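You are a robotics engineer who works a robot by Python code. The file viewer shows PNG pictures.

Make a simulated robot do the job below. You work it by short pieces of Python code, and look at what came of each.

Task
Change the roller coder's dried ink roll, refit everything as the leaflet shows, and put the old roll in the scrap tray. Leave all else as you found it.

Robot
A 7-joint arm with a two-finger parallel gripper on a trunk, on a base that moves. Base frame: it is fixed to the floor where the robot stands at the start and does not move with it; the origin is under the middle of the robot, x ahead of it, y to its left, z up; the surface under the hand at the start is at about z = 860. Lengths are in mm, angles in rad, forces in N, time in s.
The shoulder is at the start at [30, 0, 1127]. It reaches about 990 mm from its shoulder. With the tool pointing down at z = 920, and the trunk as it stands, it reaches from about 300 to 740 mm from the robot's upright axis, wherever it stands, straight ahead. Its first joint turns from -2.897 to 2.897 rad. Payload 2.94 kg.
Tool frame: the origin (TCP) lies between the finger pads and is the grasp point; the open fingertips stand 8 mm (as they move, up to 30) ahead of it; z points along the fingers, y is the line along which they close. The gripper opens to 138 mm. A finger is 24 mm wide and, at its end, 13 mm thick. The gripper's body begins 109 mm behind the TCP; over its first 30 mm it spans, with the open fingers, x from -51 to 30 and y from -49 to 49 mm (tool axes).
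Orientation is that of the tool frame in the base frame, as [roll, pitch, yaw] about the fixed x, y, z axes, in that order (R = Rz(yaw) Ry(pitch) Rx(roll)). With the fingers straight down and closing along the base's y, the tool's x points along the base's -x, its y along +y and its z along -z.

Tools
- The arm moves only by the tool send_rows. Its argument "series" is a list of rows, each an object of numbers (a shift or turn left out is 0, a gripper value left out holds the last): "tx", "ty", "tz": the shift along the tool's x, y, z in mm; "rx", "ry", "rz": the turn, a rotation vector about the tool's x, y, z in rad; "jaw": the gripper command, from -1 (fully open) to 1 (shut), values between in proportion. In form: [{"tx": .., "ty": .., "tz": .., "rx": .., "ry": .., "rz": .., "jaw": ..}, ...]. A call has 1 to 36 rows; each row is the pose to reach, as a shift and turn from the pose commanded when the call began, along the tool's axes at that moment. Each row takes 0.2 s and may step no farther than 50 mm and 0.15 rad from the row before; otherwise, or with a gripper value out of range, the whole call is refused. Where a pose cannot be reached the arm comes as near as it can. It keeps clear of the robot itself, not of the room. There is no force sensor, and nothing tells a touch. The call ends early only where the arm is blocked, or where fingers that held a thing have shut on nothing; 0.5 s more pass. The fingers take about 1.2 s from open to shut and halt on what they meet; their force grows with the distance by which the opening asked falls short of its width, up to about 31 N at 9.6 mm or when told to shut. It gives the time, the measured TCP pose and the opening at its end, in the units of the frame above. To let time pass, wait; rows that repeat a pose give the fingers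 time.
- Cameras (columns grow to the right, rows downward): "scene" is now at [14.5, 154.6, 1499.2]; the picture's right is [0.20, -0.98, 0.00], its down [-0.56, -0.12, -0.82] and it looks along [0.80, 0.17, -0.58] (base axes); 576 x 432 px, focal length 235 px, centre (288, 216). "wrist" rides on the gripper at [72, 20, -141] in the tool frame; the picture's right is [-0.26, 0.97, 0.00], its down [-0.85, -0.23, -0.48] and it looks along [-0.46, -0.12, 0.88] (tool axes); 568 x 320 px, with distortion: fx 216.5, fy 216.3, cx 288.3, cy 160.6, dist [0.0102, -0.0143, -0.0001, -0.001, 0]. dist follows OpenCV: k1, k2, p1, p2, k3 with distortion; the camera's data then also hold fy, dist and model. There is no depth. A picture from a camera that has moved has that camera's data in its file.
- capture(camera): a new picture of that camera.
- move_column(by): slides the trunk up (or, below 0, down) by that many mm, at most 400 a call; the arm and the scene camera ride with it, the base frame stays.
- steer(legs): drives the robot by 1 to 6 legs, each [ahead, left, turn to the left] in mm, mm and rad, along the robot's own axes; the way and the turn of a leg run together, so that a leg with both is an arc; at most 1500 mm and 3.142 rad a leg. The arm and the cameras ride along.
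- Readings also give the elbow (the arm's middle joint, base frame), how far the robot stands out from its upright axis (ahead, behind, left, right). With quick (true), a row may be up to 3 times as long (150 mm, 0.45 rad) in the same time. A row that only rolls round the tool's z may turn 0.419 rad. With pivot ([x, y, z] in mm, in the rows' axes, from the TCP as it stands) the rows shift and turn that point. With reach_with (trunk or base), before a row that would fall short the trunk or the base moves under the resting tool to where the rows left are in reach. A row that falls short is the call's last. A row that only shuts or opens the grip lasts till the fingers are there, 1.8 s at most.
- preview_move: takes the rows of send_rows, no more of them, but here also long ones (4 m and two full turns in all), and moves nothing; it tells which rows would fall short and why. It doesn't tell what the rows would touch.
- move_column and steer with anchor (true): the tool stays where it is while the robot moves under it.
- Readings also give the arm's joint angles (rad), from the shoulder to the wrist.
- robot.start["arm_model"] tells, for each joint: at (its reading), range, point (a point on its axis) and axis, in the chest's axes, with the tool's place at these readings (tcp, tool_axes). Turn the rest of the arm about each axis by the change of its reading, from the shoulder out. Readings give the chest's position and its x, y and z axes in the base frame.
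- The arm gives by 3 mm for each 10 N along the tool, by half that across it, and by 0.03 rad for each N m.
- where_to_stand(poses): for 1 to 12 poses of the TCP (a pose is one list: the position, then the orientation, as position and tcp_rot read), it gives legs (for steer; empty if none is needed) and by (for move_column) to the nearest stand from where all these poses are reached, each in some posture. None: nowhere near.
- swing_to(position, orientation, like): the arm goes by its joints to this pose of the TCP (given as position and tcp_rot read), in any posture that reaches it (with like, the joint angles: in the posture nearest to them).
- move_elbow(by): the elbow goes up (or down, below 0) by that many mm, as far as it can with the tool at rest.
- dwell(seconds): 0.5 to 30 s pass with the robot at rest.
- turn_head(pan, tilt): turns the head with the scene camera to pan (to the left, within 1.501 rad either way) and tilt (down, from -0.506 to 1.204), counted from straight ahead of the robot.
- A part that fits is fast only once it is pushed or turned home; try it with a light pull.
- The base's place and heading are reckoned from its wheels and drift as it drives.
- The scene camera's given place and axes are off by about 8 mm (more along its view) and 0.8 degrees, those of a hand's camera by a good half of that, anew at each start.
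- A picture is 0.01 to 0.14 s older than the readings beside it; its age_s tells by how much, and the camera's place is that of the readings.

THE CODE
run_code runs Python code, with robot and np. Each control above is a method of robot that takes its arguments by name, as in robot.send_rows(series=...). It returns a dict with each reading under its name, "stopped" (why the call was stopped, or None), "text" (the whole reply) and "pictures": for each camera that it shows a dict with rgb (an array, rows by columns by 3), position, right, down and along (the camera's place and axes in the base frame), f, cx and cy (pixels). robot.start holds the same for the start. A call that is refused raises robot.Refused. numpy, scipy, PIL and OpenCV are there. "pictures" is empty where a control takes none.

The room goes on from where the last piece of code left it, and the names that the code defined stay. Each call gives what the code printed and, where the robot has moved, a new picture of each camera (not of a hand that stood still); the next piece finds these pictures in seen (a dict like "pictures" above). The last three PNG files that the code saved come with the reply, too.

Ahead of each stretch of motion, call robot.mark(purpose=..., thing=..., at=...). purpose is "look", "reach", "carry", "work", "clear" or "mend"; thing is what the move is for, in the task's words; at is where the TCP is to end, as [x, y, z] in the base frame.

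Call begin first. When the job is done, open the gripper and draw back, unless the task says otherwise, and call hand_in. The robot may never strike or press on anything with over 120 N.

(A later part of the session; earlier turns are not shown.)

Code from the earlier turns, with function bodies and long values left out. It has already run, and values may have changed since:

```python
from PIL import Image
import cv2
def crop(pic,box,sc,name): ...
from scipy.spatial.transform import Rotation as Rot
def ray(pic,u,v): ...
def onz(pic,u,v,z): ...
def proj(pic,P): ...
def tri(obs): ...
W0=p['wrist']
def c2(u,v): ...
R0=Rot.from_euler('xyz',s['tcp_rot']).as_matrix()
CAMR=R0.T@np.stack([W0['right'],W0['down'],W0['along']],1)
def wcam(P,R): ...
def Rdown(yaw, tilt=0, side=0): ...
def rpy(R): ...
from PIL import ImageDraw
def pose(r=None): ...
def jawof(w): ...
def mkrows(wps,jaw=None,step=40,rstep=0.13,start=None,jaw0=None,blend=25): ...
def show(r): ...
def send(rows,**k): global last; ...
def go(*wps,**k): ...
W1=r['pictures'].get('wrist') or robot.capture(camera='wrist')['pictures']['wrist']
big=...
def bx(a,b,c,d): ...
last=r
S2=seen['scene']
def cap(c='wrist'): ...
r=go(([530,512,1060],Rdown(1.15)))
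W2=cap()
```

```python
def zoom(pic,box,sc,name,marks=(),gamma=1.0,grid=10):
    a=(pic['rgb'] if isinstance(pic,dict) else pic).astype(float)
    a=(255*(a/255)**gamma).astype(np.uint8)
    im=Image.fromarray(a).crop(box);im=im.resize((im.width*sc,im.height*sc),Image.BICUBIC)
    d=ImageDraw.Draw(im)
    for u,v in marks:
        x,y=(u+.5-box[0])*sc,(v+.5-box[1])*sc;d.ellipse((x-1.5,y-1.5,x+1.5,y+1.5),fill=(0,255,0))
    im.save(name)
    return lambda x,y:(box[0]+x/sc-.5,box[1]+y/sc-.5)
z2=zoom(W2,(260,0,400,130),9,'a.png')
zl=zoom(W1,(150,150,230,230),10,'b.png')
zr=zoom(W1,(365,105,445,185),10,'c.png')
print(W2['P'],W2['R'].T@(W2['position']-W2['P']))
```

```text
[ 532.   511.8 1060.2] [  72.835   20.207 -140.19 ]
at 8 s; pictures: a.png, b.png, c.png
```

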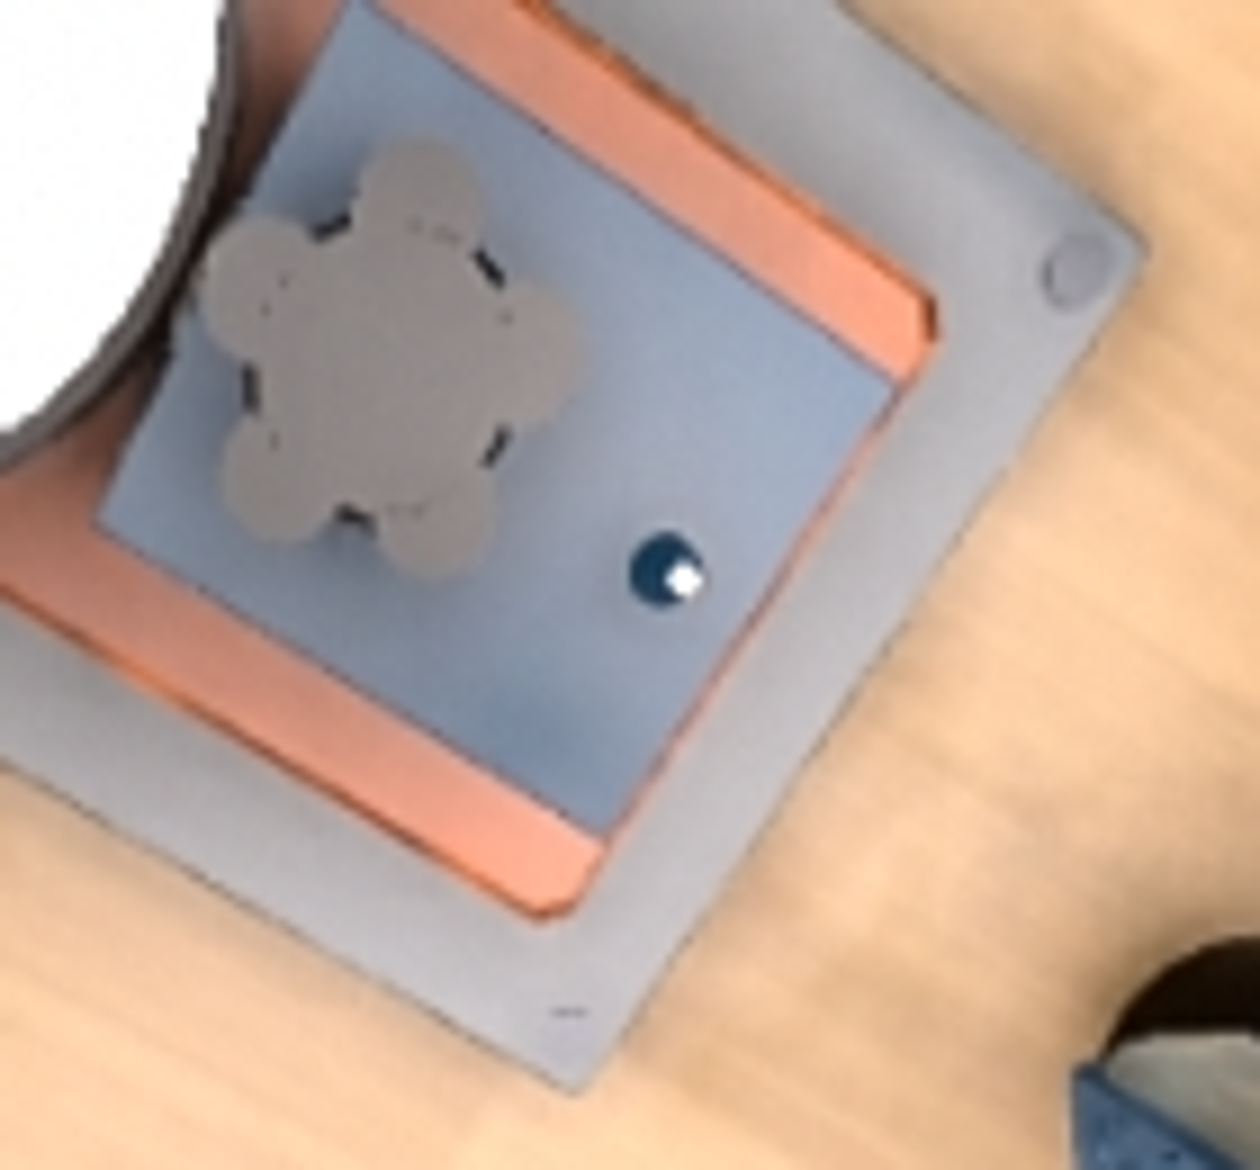

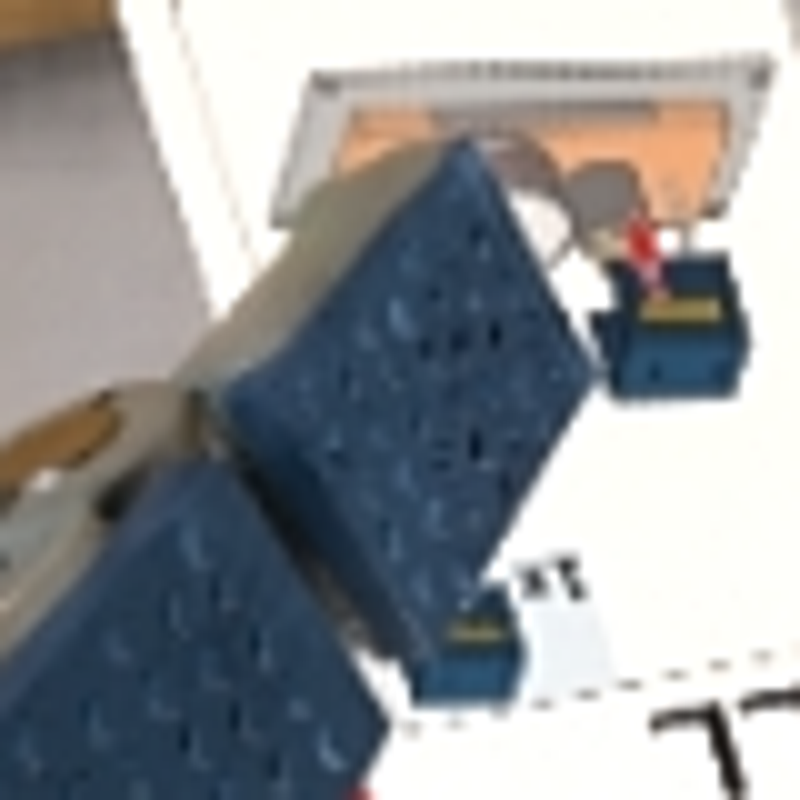

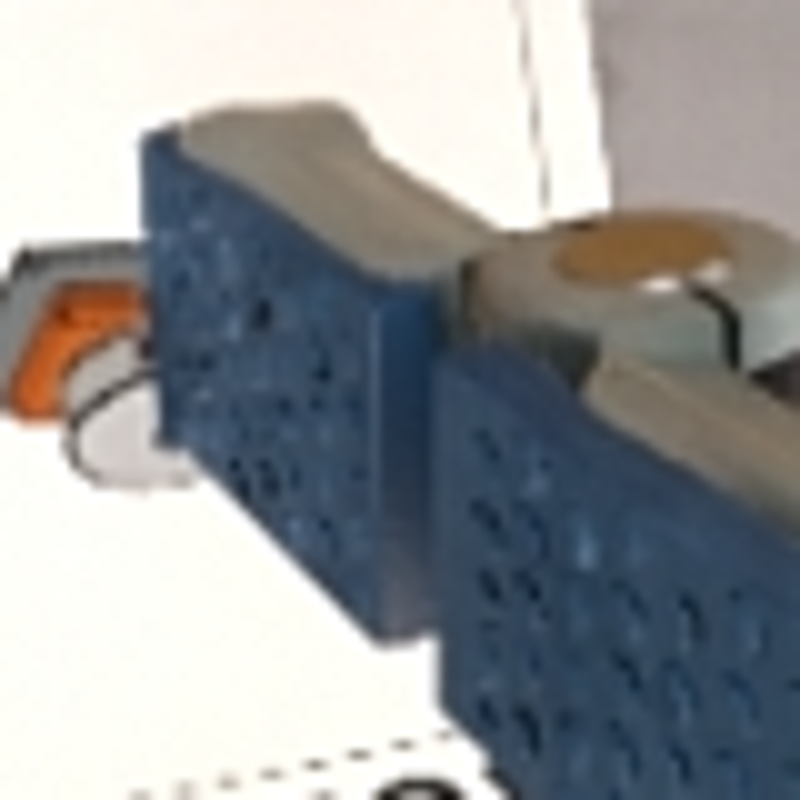

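```python
CAMP=np.array([72,20,-141.])
TC=wcam([0,0,0],np.eye(3))
def onplane(pic,u,v,ax,val):
    o,d=ray(pic,u,v);return o+d*(val-o[ax])/d[ax]
padL=[zl(470,138),zl(598,378),zl(235,395),zl(430,660)]
padR=[zr(142,135),zr(160,440),zr(375,305),zr(378,645)]
for q in padL: print(onplane(TC,*q,1,-69))
for q in padR: print(onplane(TC,*q,1,69))
lob=[(420,200),(525,355),(436,520),(284,484),(266,285)]
L=np.array([onz(W2,*z2(*q),952) for q in lob]);c=L.mean(0);print('knob',c)
print(np.linalg.norm(L-c,axis=1),np.degrees(np.arctan2(*(L-c)[:,[1,0]].T))%72,np.degrees(np.arctan2(*(L-c)[:,[1,0]].T)))
C=[onz(W2,*z2(*q),930) for q in [(97,522),(606,841),(897,383),(665,570)]];print(np.array(C))
print(np.arctan2(*(C[1]-C[0])[[1,0]]),np.linalg.norm(C[1]-C[0]),np.arctan2(*(C[1]-C[2])[[1,0]]),np.linalg.norm(C[1]-C[2]))
s2=lambda x,y:(225+x/8-.5,195+y/8-.5)
print('knob',tri([(W2,*proj(W2,c)),(S2,*s2(590,115))]))
print('cov BL',tri([(W2,*z2(606,841)),(S2,*s2(457,115))]))
print('cov FL',tri([(W2,*z2(897,383)),(S2,*s2(462,218))]))
print('plate FL',tri([(W2,*z2(1150,250)),(S2,*s2(360,442))]))
print('plate BL',tri([(W2,*z2(578,1096)),(S2,*s2(362,185))]))
```

```text
[ 12.104 -69.      4.349]
[-10.95  -69.      4.068]
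[ 14.242 -69.    -31.834]
[ -9.927 -69.    -29.871]
[11.282 69.     5.98 ]
[-13.531  69.      6.94 ]
[ 12.666  69.    -29.253]
[-10.278  69.    -28.67 ]
knob [471.886 460.645 952.   ]
[16.488 15.46  16.148 15.941 15.76 ] [3.606 2.764 1.19  5.376 0.857] [-140.394  146.764   73.19     5.376  -71.143]
[[508.93  451.332 930.   ]
 [481.654 523.869 930.   ]
 [423.472 501.523 930.   ]
 [456.901 501.016 930.   ]]
1.9304702570138426 77.49571614788154 0.3666998933948862 62.32516326962797
knob (array([472.64 , 461.441, 973.868]), [1.4, 1.4])
cov BL (array([481.628, 520.854, 948.342]), [1.68, 1.68])
cov FL (array([427.018, 500.071, 947.094]), [1.54, 1.54])
plate FL (array([369.899, 524.922, 862.489]), [2.89, 2.89])
plate BL (array([510.283, 578.429, 860.952]), [2.81, 2.81])
at 8 s; pictures: none, as the robot has not moved
```

```python
def campose(pic):
    R=np.stack([pic['right'],pic['down'],pic['along']],1)@CAMR.T
    R=Rot.from_matrix(R).as_matrix()
    return pic['position']-R@CAMP,R
print(campose(W2)[0],rpy(campose(W2)[1]))
CMD=[ (pose()[0]+campose(W2)[0])/2, Rdown(1.15)]
def go(*wps,**k):
    global CMD
    rows=mkrows(wps,start=tuple(CMD),**k)
    r=send(rows)
    R=CMD[1]
    for w in wps:
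        if len(w)>1 and w[1] is not None: R=w[1]
    CMD=[np.array(wps[-1][0],float),R]
    P,Rm=pose();print('  err',P-CMD[0],Rot.from_matrix(Rm@R.T).as_rotvec())
    if r['stopped']: print(r['text'])
    return r
r=go(([473,462,1022],Rdown(1.62)),jaw=jawof(75))
W3=cap();print(campose(W3)[0],rpy(campose(W3)[1]))
z3=zoom(W3,(200,20,420,200),7,'a.png')
```

```text
[ 531.92   511.009 1059.501] [-3.138599079912112, -0.0022254378855661727, -1.9932834093243907]
{'t': 9.6, 'position': [470.8, 462.0, 1020.9], 'tcp_rot': [-3.138, 0.001, -1.524], 'opening': 74.1, 'joint angles': [0.012, 0.503, 0.201, 1.562, -0.108, 1.084, -1.044], 'stopped': None, 'chest position': [-20.7, 199.5, 1127.3], 'robot x, y, heading': [-23.1, 200.8, 0.361]}
  err [-2.2  0.  -1.1] [ 0.001 -0.004 -0.002]
[ 471.521  462.119 1021.501] [-3.1378804851386235, 0.0031281118295505284, -1.5241232776761702]
at 10 s; pictures: scene, wrist, a.png
```

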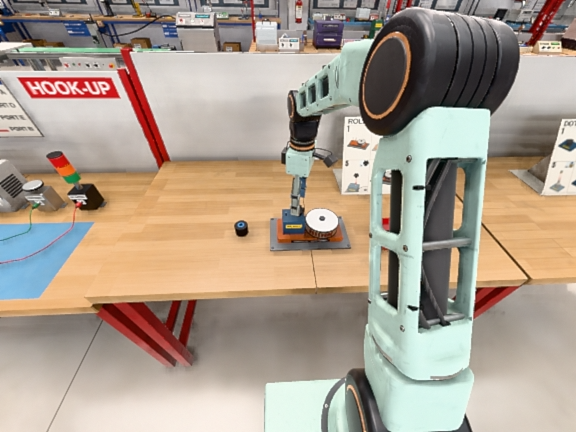

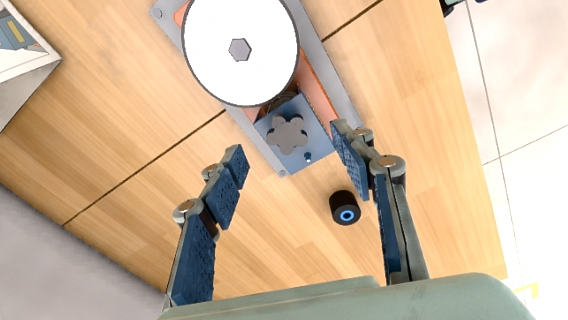

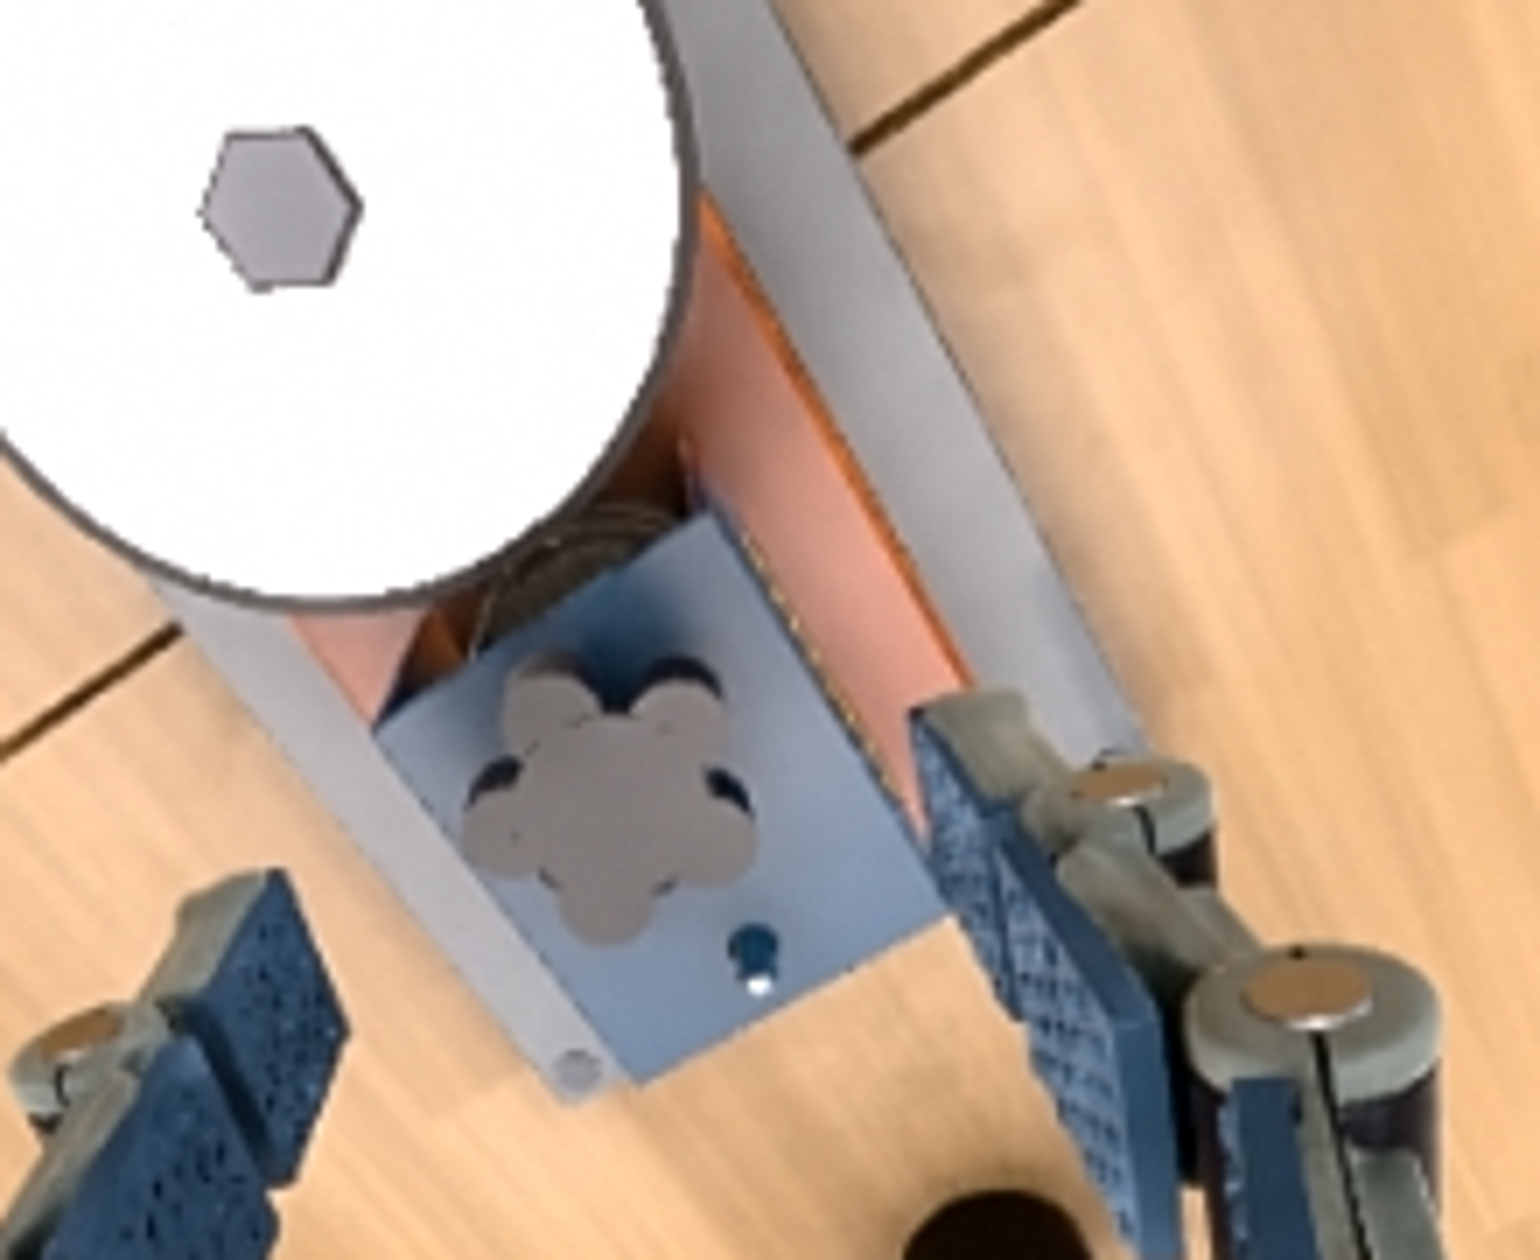

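```python
lob3=[(680,723),(710,842),(606,903),(508,835),(550,718)]
F={}
for i in range(5): F['lobe%d'%i]=[(W2,*z2(*lob[i])),(W3,*z3(*lob3[i]))]
F['pin']=[(W2,*z2(684,579)),(W3,*z3(758,984))]
F['cBR']=[(W2,*z2(95,522)),(W3,*z3(374,735))]
F['cBL']=[(W2,*z2(606,843)),(W3,*z3(641,1087))]
F['cFL']=[(W2,*z2(898,383)),(W3,*z3(953,914))]
F['pBL']=[(W2,*z2(578,1096)),(W3,*z3(566,1108))]
F['hole']=[(W2,*z2(665,570)),(W3,*z3(753,947))]
X={}
for k,v in F.items(): X[k],e=tri(v);print(k,X[k],e)
K=np.mean([X['lobe%d'%i] for i in range(5)],0);print(K)
print('cFR',onz(W3,*z3(709,512),X['cBR'][2]))
for q in [(281,868),(351,1032),(296,1180)]: print(onplane(TC,*z3(*q),1,-37))
for q in [(909,712)]: print(onplane(TC,*z3(*q),1,37))
def tipz(qL,qR,w):
    # z at which the two near tip corners are w apart
    from scipy.optimize import brentq
    f=lambda z:onz(TC,*qR,z)[1]-onz(TC,*qL,z)[1]-w
    z=brentq(f,-60,90);return onz(TC,*qL,z),onz(TC,*qR,z)
print(tipz(z3(281,868),z3(909,712),74.1))
print(tipz(padL[0],padR[0],138.1),tipz(padL[1],padR[1],138.1))
```

```text
lobe0 [461.46  450.727 979.365] [0.47, 0.47]
lobe1 [461.016 467.724 978.527] [0.63, 0.63]
lobe2 [476.595 474.17  976.832] [0.75, 0.75]
lobe3 [486.815 461.547 977.345] [0.6, 0.6]
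lobe4 [477.301 446.801 978.703] [0.46, 0.46]
pin [458.771 497.111 965.651] [0.6, 0.6]
cBR [506.183 451.791 953.089] [0.87, 0.87]
cBL [481.15  518.24  953.828] [0.89, 0.89]
cFL [428.151 497.468 954.798] [0.78, 0.78]
pBL [509.185 572.303 870.3  ] [0.5, 0.5]
hole [458.66  497.117 953.698] [0.64, 0.64]
[472.638 460.193 978.154]
cFR [452.344 431.812 953.089]
[ 12.907 -37.     21.144]
[-10.467 -37.     21.924]
[ -8.954 -37.    -11.379]
[12.28  37.    21.536]
(array([ 12.794, -37.109,  21.453]), array([12.31 , 36.991, 21.453]))
(array([ 11.823, -69.417,   5.03 ]), array([11.675, 68.683,  5.03 ])) (array([-11.587, -69.683,   5.181]), array([-12.513,  68.417,   5.181]))
at 10 s; pictures: none, as the robot has not moved
```

```python
z2b=zoom(W2,(90,0,260,115),8,'a.png')
z3b=zoom(W3,(30,0,200,115),8,'b.png')
z3c=zoom(W3,(315,175,380,240),14,'c.png',gamma=.5)
```

```text
at 10 s; pictures: a.png, b.png, c.png
```

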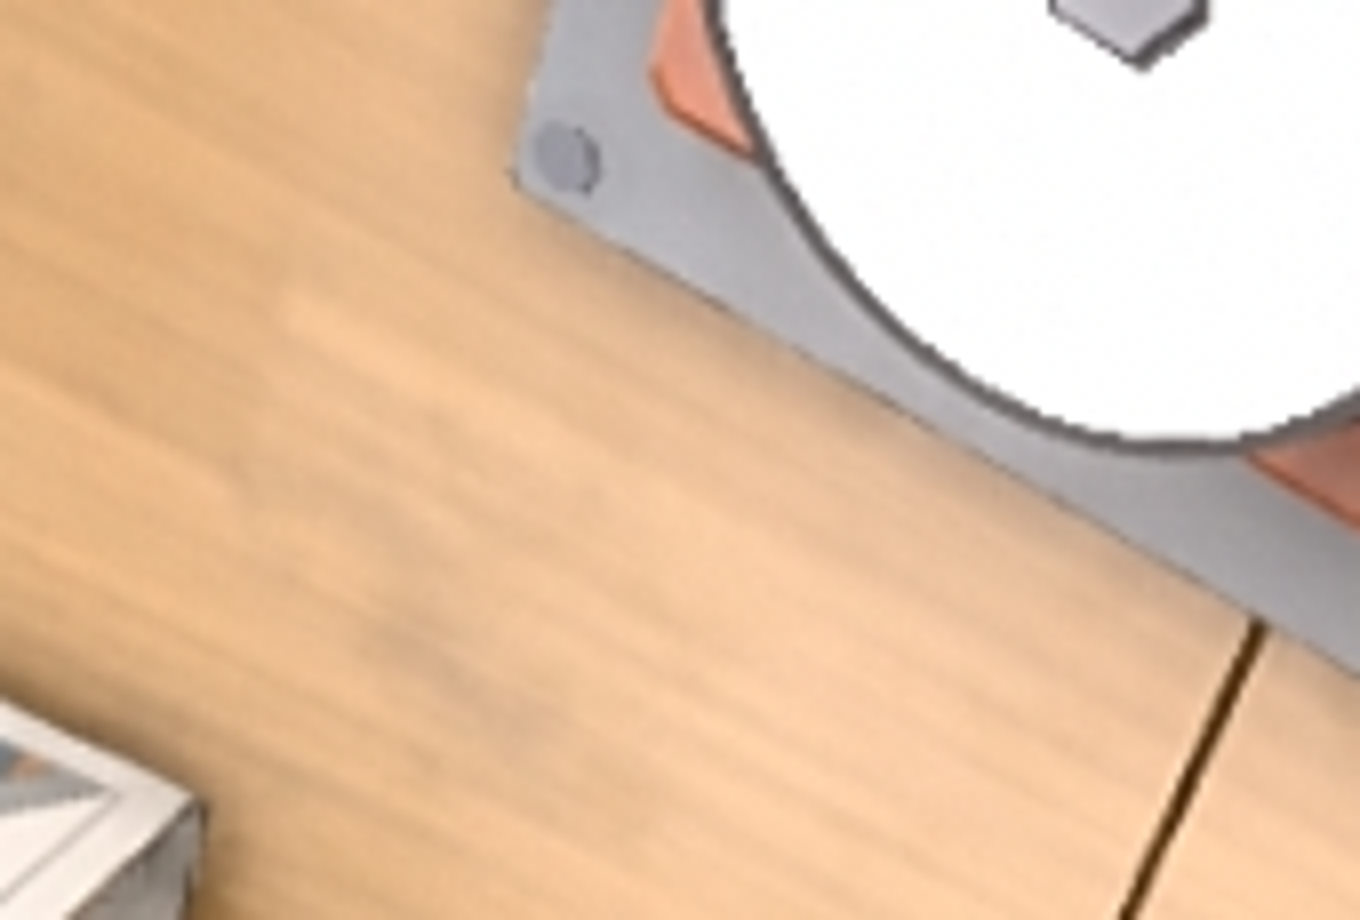

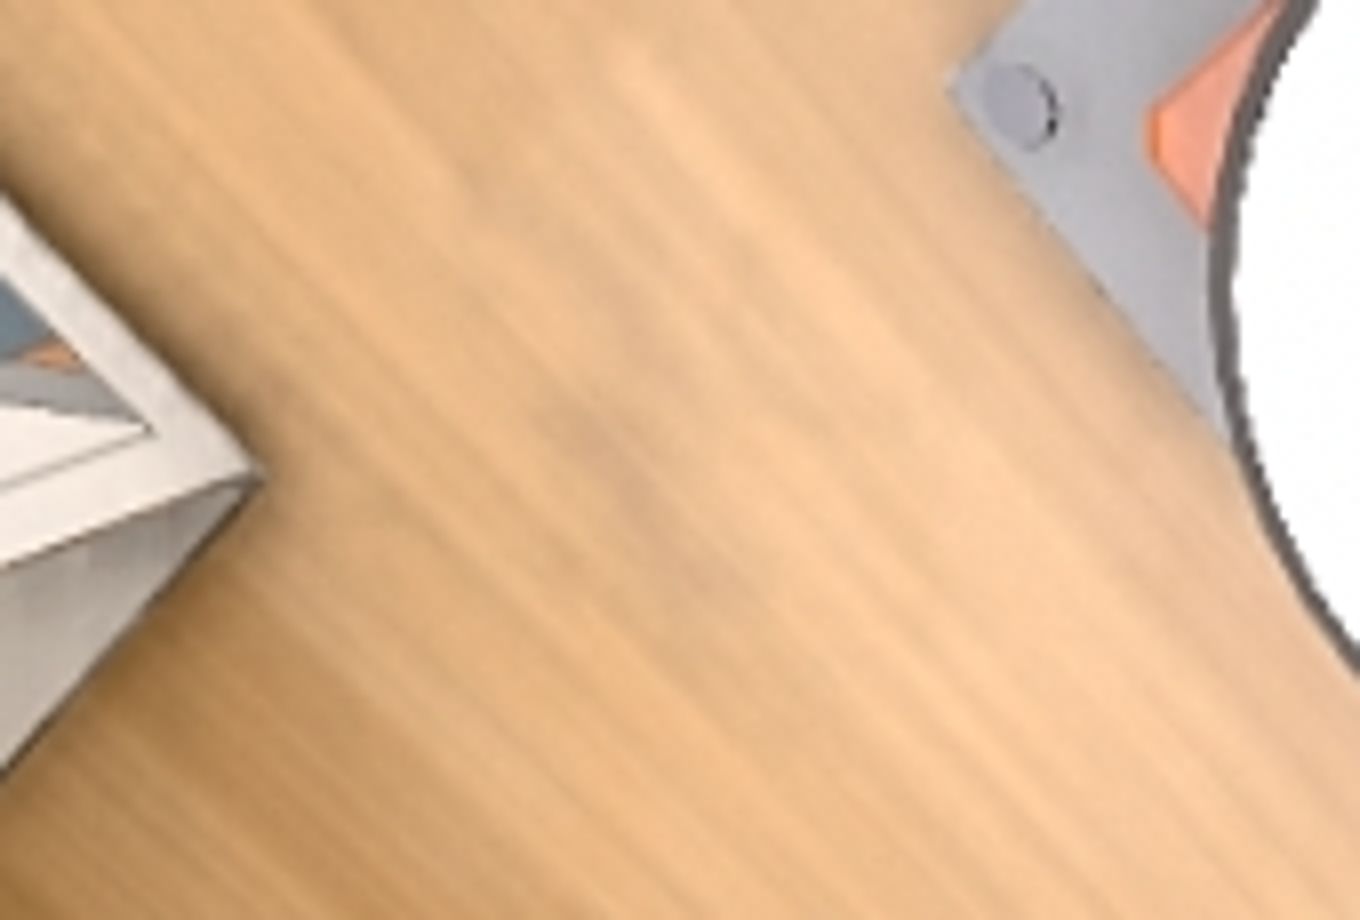

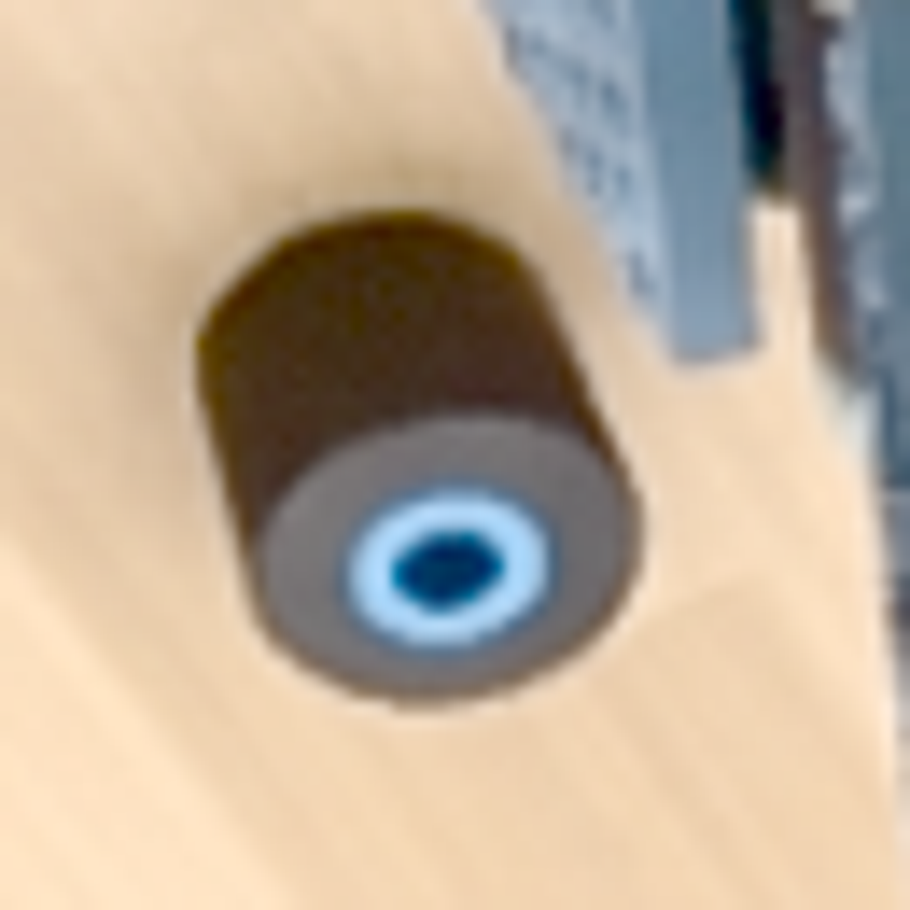

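```python
from scipy.optimize import least_squares
F['pBR']=[(W2,*z2b(510,185)),(W3,*z3b(945,88)),(S2,*s2(936,170))]
F['leafin']=[(W2,*z2b(124,795)),(W3,*z3b(155,431))]
F['newroll']=[(W2,1229/3-.5,370/3-.5),(W3,*z3c(448,569)),(S2,*s2(126,237))]
F['pBL'].append((S2,*s2(362,185)))
F['pFL']=[(W2,*z2(1150,250)),(S2,*s2(360,440))]
F['cBL'].append((S2,*s2(457,115)));F['cFL'].append((S2,*s2(462,218)))
F['nut']=[(W3,*z3(277,208)),(S2,*s2(777,184))]
F['sBR']=[(W2,*z2b(562,158)),(W3,*z3b(1018,106)),(S2,*s2(921,179))]
def bestpose(pic):
    Pc,Rc=campose(pic)
    if 'P' not in pic: return Pc,Rc
    return (Pc+pic['P'])/2,Rot.from_matrix([Rc,pic['R']]).mean().as_matrix()
CAMR=Rot.from_matrix(np.mean([W2['R'].T@np.stack([W2['right'],W2['down'],W2['along']],1),W3['R'].T@np.stack([W3['right'],W3['down'],W3['along']],1),R0.T@np.stack([W0['right'],W0['down'],W0['along']],1)],0)).as_matrix()
def mk(base,pos,M):
    c=dict(base);c['position']=pos;c['right'],c['down'],c['along']=M.T;return c
def wc(pic,m,d=np.zeros(6),PR=None):
    P,R=PR if PR is not None else bestpose(pic)
    P=P+d[:3];R=Rot.from_rotvec(d[3:]).as_matrix()@R
    return mk(pic,P+R@(CAMP+m[:3]),R@Rot.from_rotvec(m[3:]).as_matrix()@CAMR)
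def sc(pic,m):
    return mk(pic,pic['position']+m[:3],Rot.from_rotvec(m[3:]).as_matrix()@np.stack([pic['right'],pic['down'],pic['along']],1))
level=[['lobe%d'%i for i in range(5)],['cBR','cBL','cFL','hole'],['pBL','pBR','pFL']]
def bundle():
    global MW,MS,X,DP
    names=list(F);pics=[];ids={}
    for k in names:
        for pic,u,v in F[k]:
            if 'dist' in pic and id(pic) not in ids: ids[id(pic)]=len(pics);pics.append(pic)
    n=len(pics);PR=[bestpose(q) for q in pics]
    grp={}
    for j,k in enumerate(names):
        for pic,u,v in F[k]: grp.setdefault(id(pic),[pic,[],[]]);grp[id(pic)][1].append(j);grp[id(pic)][2].append((u,v))
    x0=np.r_[np.zeros(12+6*n),7.,np.ravel([tri(F[k])[0] for k in names])]
    def res(x):
        mw,ms=x[:6],x[6:12];D=x[12:12+6*n].reshape(n,6);tz=x[12+6*n];Q=x[13+6*n:].reshape(-1,3)
        r=[mw[:3]/3,mw[3:]/.006,ms[:3]/6,ms[3:]/.01,(D[:,:3]/.5).ravel(),(D[:,3:]/.0012).ravel(),[(tz-7.3)/1.0]]
        for key,(pic,js,uv) in grp.items():
            c=wc(pic,mw,D[ids[key]],PR[ids[key]]) if key in ids else sc(pic,ms)
            r.append(((proj(c,Q[js]).reshape(-1,2)-np.array(uv))/.35).ravel())
        c=wc(W0,mw,PR=(np.zeros(3),np.eye(3)))
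        r.append(((proj(c,[[12,-69,tz],[-12,-69,tz],[12,69,tz],[-12,69,tz]])-np.array([padL[0],padL[1],padR[0],padR[1]]))/.7).ravel())
        for g in level:
            zz=np.array([Q[names.index(k),2] for k in g]);r.append((zz-zz.mean())/.2)
        return np.concatenate([np.ravel(a) for a in r])
    o=least_squares(res,x0,x_scale='jac',loss='soft_l1',f_scale=2);x=o.x
    sd=np.sqrt(np.diag(np.linalg.pinv(o.jac.T@o.jac)))
    MW,MS=x[:6],x[6:12];X=dict(zip(names,x[13+6*n:].reshape(-1,3)));DP={k:x[12+6*i:18+6*i] for k,i in ids.items()}
    print('cost',o.cost,len(o.fun)-len(x),'MW',MW,sd[:6],'MS',MS,'tip',x[12+6*n])
    for k,e in zip(names,sd[13+6*n:].reshape(-1,3)): print(k,X[k].round(1),e.round(1))
bundle()
K=np.mean([X['lobe%d'%i] for i in range(5)],0);print(K)
TC=wc(W0,MW,PR=(np.zeros(3),np.eye(3)))
print(tipz(z3(281,868),z3(909,712),74.1))
```

```text
cost 23.064055494919344 49 MW [ 0.543  0.434  2.027 -0.001 -0.001 -0.002] [0.671 0.867 1.128 0.004 0.004 0.003] MS [-0.268  2.183 -0.265 -0.012 -0.003  0.001] tip 7.080579372913412
lobe0 [460.4 451.3 973.6] [0.6 0.7 2.1]
lobe1 [460.  468.4 973.6] [0.6 0.8 2.1]
lobe2 [475.8 474.6 973.6] [0.6 0.8 2.1]
lobe3 [486.1 461.9 973.6] [0.6 0.7 2.1]
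lobe4 [476.6 447.2 973.6] [0.6 0.7 2.1]
pin [457.7 498.3 960.5] [0.6 1.  2.5]
cBR [505.7 452.2 948.7] [0.7 0.7 2.2]
cBL [480.4 519.6 948.7] [0.7 1.1 2.2]
cFL [426.5 498.8 948.7] [0.7 1.  2.2]
pBL [508.7 575.1 863.1] [1.  1.7 2.9]
hole [457.6 498.2 948.7] [0.6 1.  2.2]
pBR [604.1 323.1 863. ] [1.4 1.3 2.9]
leafin [743.8 335.4 867.2] [3.7 1.6 4.4]
newroll [413.5 641.9 900.7] [1.2 2.5 2.9]
pFL [369.8 522.5 863.1] [1.3 1.4 2.9]
nut [500.7 384.  932.6] [0.9 0.7 3.3]
sBR [593.4 327.8 866.2] [1.5 1.2 3.5]
[471.778 460.68  973.609]
(array([ 12.998, -36.595,  23.366]), array([12.597, 37.505, 23.366]))
at 10 s; pictures: none, as the robot has not moved
```

```python
def sync(pic):
    global CMD
    P,R=bestpose(pic);print('sync shift',P-CMD[0],Rot.from_matrix(R@CMD[1].T).as_rotvec());CMD=[P,R]
def look():
    w=cap();P,R=bestpose(w);print('  best',P,'vs cmd',P-CMD[0],Rot.from_matrix(R@CMD[1].T).as_rotvec());return w
sync(W3)
r=go(([471.8,460.7,986],Rdown(1.62)),jaw=jawof(56),step=20)
W4=look()
z4=zoom(W4,(220,70,400,230),7,'a.png',marks=proj(wc(W4,MW),np.array(list(X.values()))))
```

```text
sync shift [-1.917 -0.007 -0.844] [ 0.002 -0.003 -0.002]
{'t': 10.5, 'position': [471.9, 460.3, 987.5], 'tcp_rot': [3.135, 0.0, -1.524], 'opening': 56.5, 'joint angles': [0.014, 0.548, 0.195, 1.595, -0.117, 1.016, -1.04], 'stopped': None, 'chest position': [-20.9, 199.3, 1127.3], 'robot x, y, heading': [-23.1, 200.8, 0.361]}
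  err [ 0.1 -0.4  1.5] [-0.     0.007 -0.002]
  best [472.282 459.767 987.89 ] vs cmd [ 0.482 -0.933  1.89 ] [-0.002  0.005 -0.003]
at 11 s; pictures: scene, wrist, a.png
```

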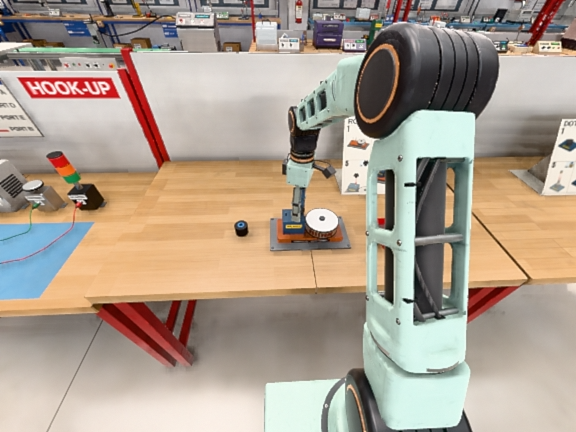

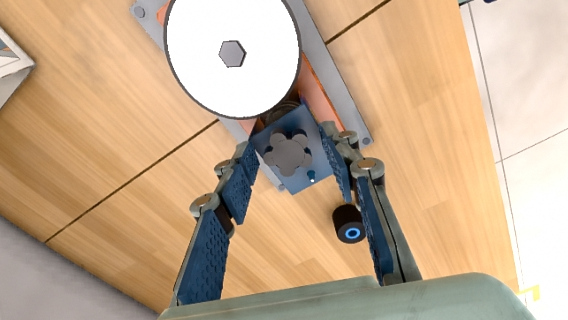

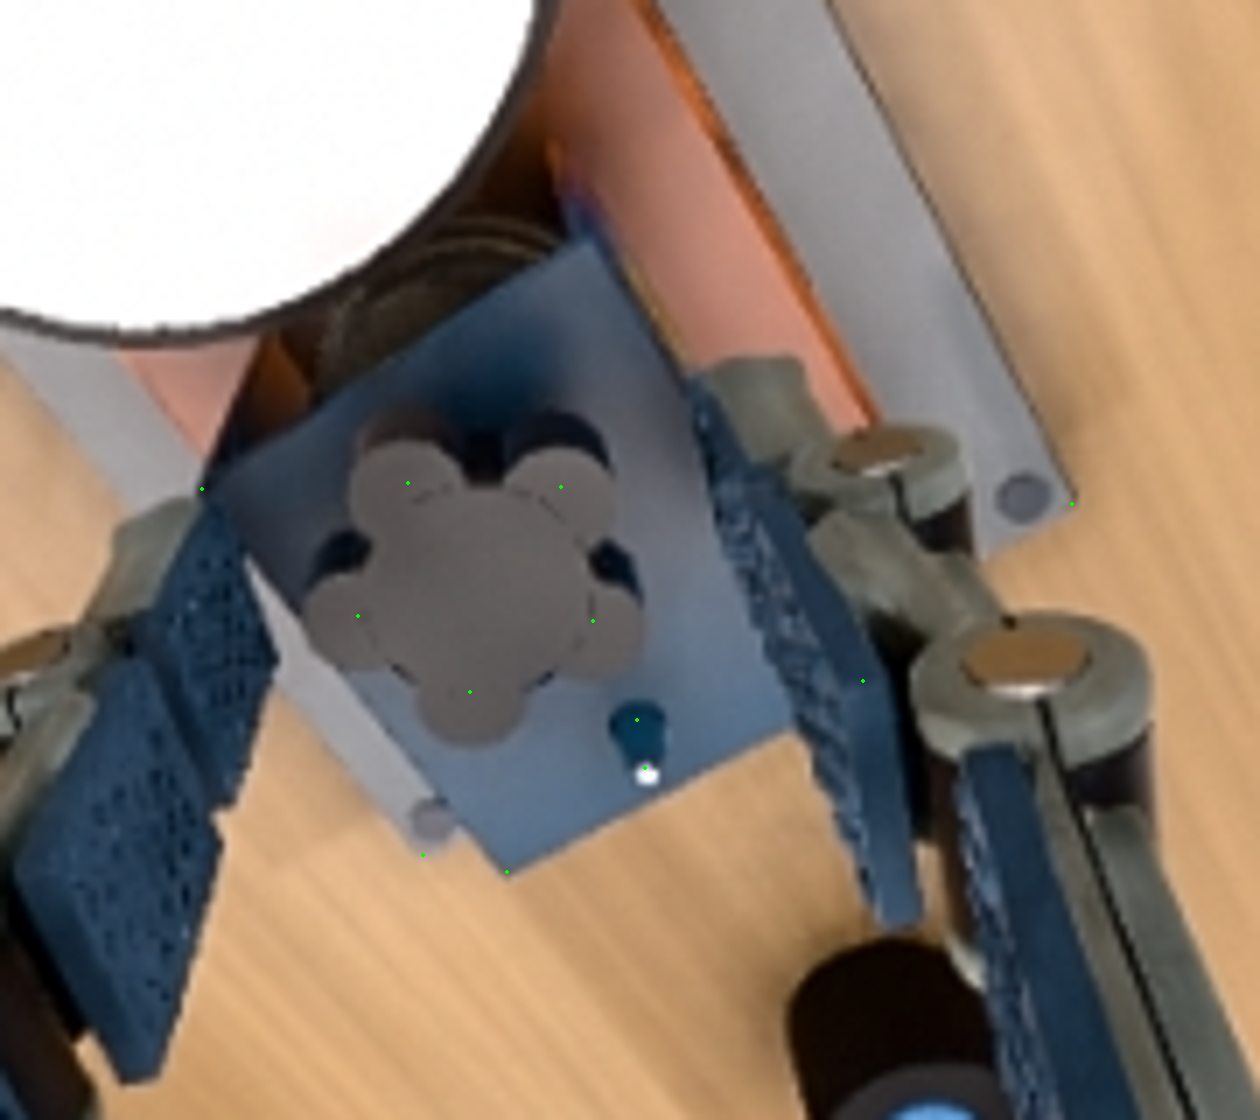

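```python
lob4=[(561,497),(594,631),(471,700),(357,620),(406,491)]
for i in range(5): F['lobe%d'%i].append((W4,*z4(*lob4[i])))
F['pin'].append((W4,*z4(647,774)));F['cBL'].append((W4,*z4(509,879)));F['pFL'].append((W4,*z4(1077,509)));F['pBL'].append((W4,*z4(423,858)));F['hole'].append((W4,*z4(638,726)))
F['cFR']=[(W3,*z3(709,512)),(W4,*z4(590,236))]
def hub(pic,u,v,r=10):
    a=pic['rgb'].astype(float);u0,v0=int(u),int(v);b=a[v0-r:v0+r+1,u0-r:u0+r+1]
    from scipy import ndimage as ni
    b=cv2.resize(b,None,fx=8,fy=8,interpolation=cv2.INTER_CUBIC)
    g=b[...,2]-b[...,0];m=ni.binary_fill_holes(g>g.max()*.5);l,n=ni.label(m);m=l==np.argmax(np.bincount(l.ravel())[1:])+1
    y,x=np.nonzero(m);return u0-r+(x.mean()+.5)/8-.5,v0-r+(y.mean()+.5)/8-.5
print(hub(W3,347,215),z3c(448,569))
F['newroll'].append((W4,*hub(W4,353,233)))
bundle()
K=np.mean([X['lobe%d'%i] for i in range(5)],0);print(K)
def truepose(pic):
    P,R=bestpose(pic);d=DP.get(id(pic),np.zeros(6));return P+d[:3],Rot.from_rotvec(d[3:]).as_matrix()@R
P,R=truepose(W4);print(P,R.T@(K-P))
TC=wc(W0,MW,PR=(np.zeros(3),np.eye(3)))
print(tipz(z4(212,492),z4(688,378),56.5))
```

```text
(np.float64(346.56416263603387), np.float64(215.10346130592504)) (346.5, 215.14285714285714)
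cost 31.34107776127292 72 MW [ 0.513  0.568  2.016 -0.    -0.001 -0.001] [0.616 0.842 1.119 0.004 0.003 0.003] MS [ 1.116  2.376 -0.859 -0.011 -0.003  0.001] tip 7.069727721227178
lobe0 [460.5 451.3 975. ] [0.5 0.6 1.8]
lobe1 [460.1 468.4 975. ] [0.5 0.7 1.8]
lobe2 [475.7 474.4 974.9] [0.5 0.7 1.8]
lobe3 [486.  461.7 974.9] [0.5 0.7 1.8]
lobe4 [476.6 447.2 975. ] [0.5 0.6 1.8]
pin [457.7 498.1 961.6] [0.5 0.9 2. ]
cBR [505.5 452.1 950.1] [0.6 0.7 1.9]
cBL [480.3 519.3 950.1] [0.5 1.  1.9]
cFL [426.7 498.6 950.1] [0.6 0.9 1.9]
pBL [508.7 574.4 864.7] [0.9 1.5 2.5]
hole [457.6 497.9 950.1] [0.5 0.9 1.9]
pBR [603.5 323.5 864.7] [1.2 1.1 2.5]
leafin [742.2 335.8 869.3] [3.5 1.5 4.1]
newroll [414.9 642.4 900.7] [1.1 2.4 2.6]
pFL [370.1 522.2 864.7] [1.1 1.3 2.5]
nut [500.5 384.3 934. ] [0.9 0.6 3.1]
sBR [592.6 328.3 868.1] [1.4 1.1 3.2]
cFR [451.6 435.2 932.7] [ 0.6  2.7 11.4]
[471.785 460.583 974.98 ]
[472.283 459.5   987.613] [-1.126  0.383 12.633]
(array([ 13.369, -27.956,  24.968]), array([12.54 , 28.544, 24.968]))
at 11 s; pictures: none, as the robot has not moved
```

```python
def line(dP,n,jaw=None,pre=(),post=()):
    global CMD
    d=CMD[1].T@np.array(dP,float)
    rows=list(pre)+[dict(tx=float(d[0]*(i+1)/n),ty=float(d[1]*(i+1)/n),tz=float(d[2]*(i+1)/n),**({} if jaw is None else {'jaw':jaw})) for i in range(n)]
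    rows+=[{**rows[-1],**q} for q in post]
    r=send(rows);CMD=[CMD[0]+np.array(dP,float),CMD[1]]
    if r['stopped']: print(r['text'])
    return r
send([{'jaw':1}])
W5=look()
robot.mark(purpose='work',thing='star knob',at=[472,461,996])
line([0,0,10],3)
W6=look()
z5=zoom(W5,(220,70,400,230),6,'a.png');z6=zoom(W6,(220,70,400,230),6,'b.png')
```

```text
{'t': 11.7, 'position': [473.1, 459.3, 987.0], 'tcp_rot': [3.137, 0.0, -1.524], 'opening': 36.6, 'joint angles': [0.014, 0.548, 0.194, 1.595, -0.117, 1.014, -1.038], 'stopped': None, 'chest position': [-20.8, 199.3, 1127.3], 'robot x, y, heading': [-23.1, 200.8, 0.361]}
  best [473.263 459.267 986.935] vs cmd [ 1.463 -1.433  0.935] [-0.001  0.004 -0.002]
{'t': 12.5, 'position': [473.1, 459.3, 987.0], 'tcp_rot': [3.135, -0.002, -1.524], 'opening': 36.6, 'joint angles': [0.014, 0.543, 0.195, 1.599, -0.117, 1.014, -1.038], 'stopped': None, 'chest position': [-19.3, 199.9, 1125.1], 'robot x, y, heading': [-23.1, 200.8, 0.361]}
  best [473.254 459.263 986.95 ] vs cmd [ 1.454 -1.437 -9.05 ] [-0.002  0.006 -0.003]
at 13 s; pictures: scene, wrist, a.png, b.png
```

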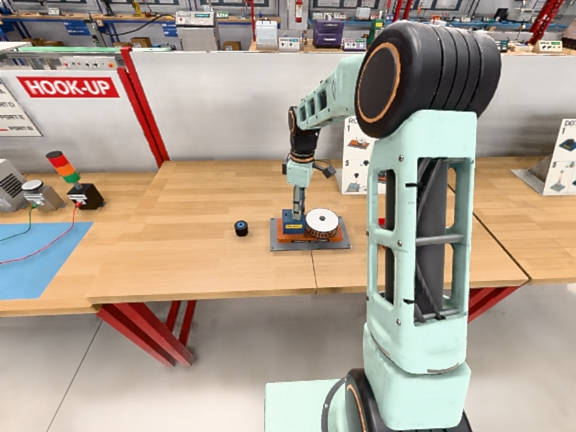

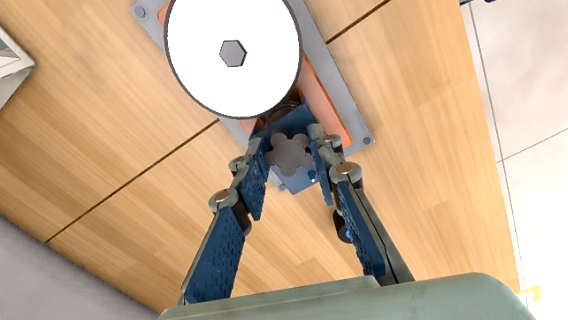

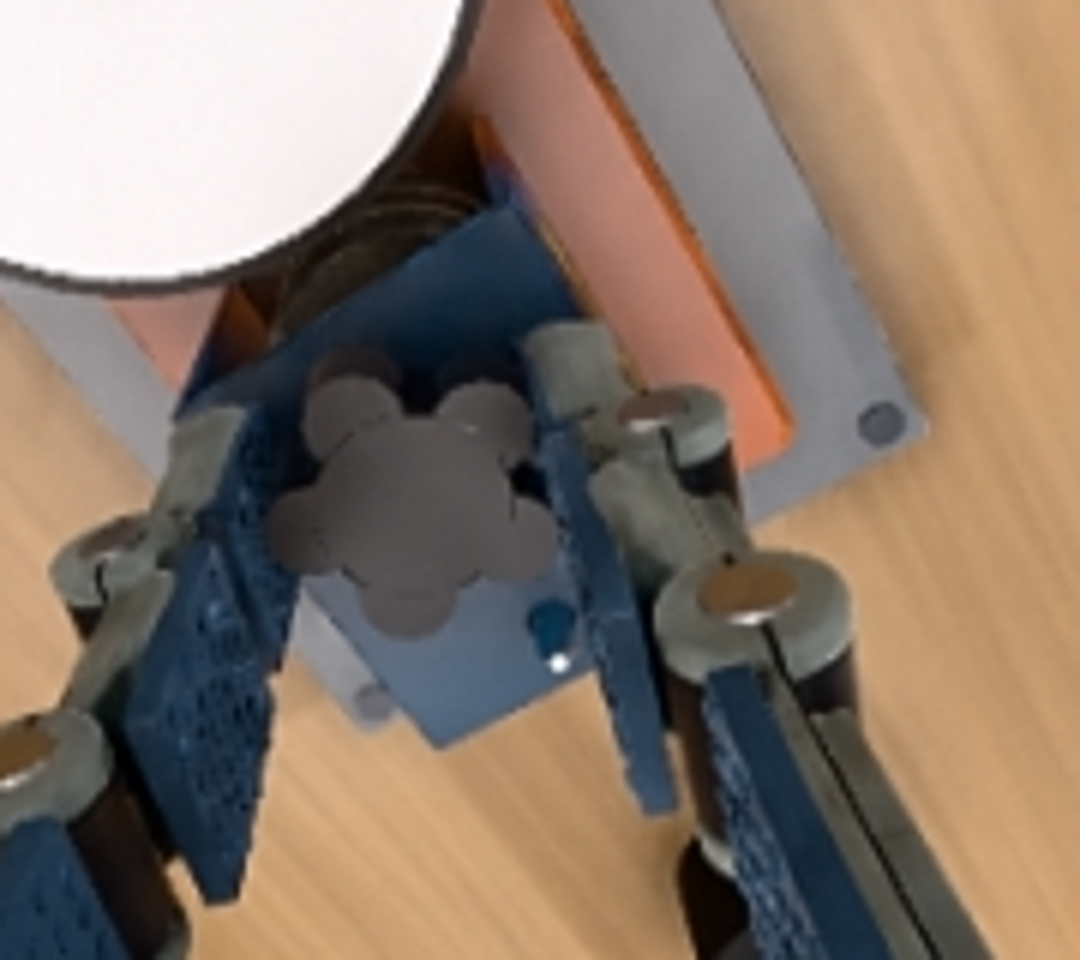

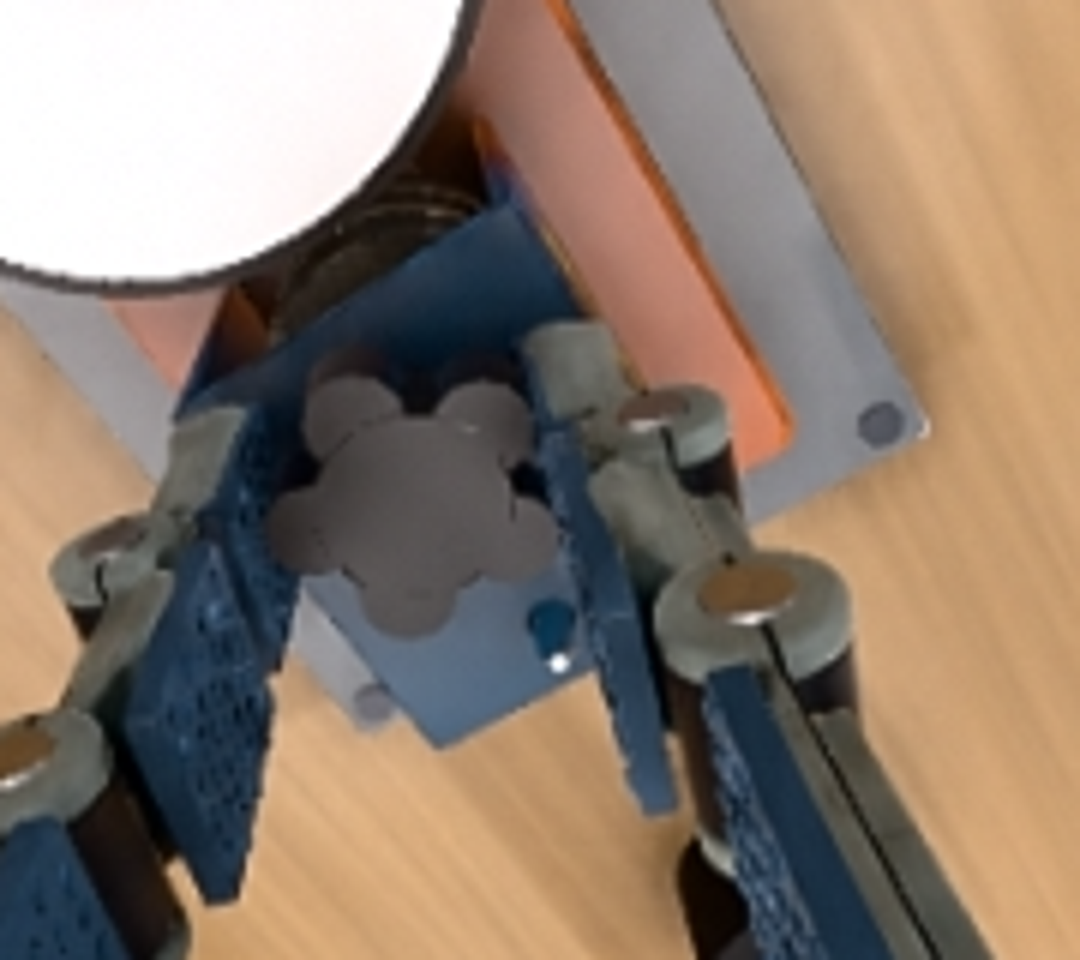

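```python
def twist(ang,dz,n,dxy=(0,0)):
    # ang: about base +z (anticlockwise from above)
    global CMD
    d=CMD[1].T@np.array([dxy[0],dxy[1],dz],float)
    rows=[dict(tx=float(d[0]*(i+1)/n),ty=float(d[1]*(i+1)/n),tz=float(d[2]*(i+1)/n),rz=float(-ang*(i+1)/n)) for i in range(n)]
    r=send(rows);CMD=[CMD[0]+np.array([dxy[0],dxy[1],dz]),CMD[1]@Rot.from_rotvec([0,0,-ang]).as_matrix()]
    if r['stopped']: print(r['text'])
robot.mark(purpose='work',thing='star knob',at=[472,460,989])
twist(0.15,-7,2,(0.7,-0.5))
W7=look()
z7=zoom(W7,(220,70,400,230),6,'a.png')
```

```text
{'t': 13.3, 'position': [472.9, 459.5, 987.0], 'tcp_rot': [3.138, -0.003, -1.371], 'opening': 36.6, 'joint angles': [0.037, 0.55, 0.227, 1.593, -0.14, 1.018, -1.176], 'stopped': None, 'chest position': [-19.9, 200.4, 1126.7], 'robot x, y, heading': [-23.1, 200.8, 0.361]}
  best [473.48  459.695 987.665] vs cmd [ 0.98  -0.505 -1.335] [-0.004  0.004  0.001]
at 13 s; pictures: scene, wrist, a.png
```

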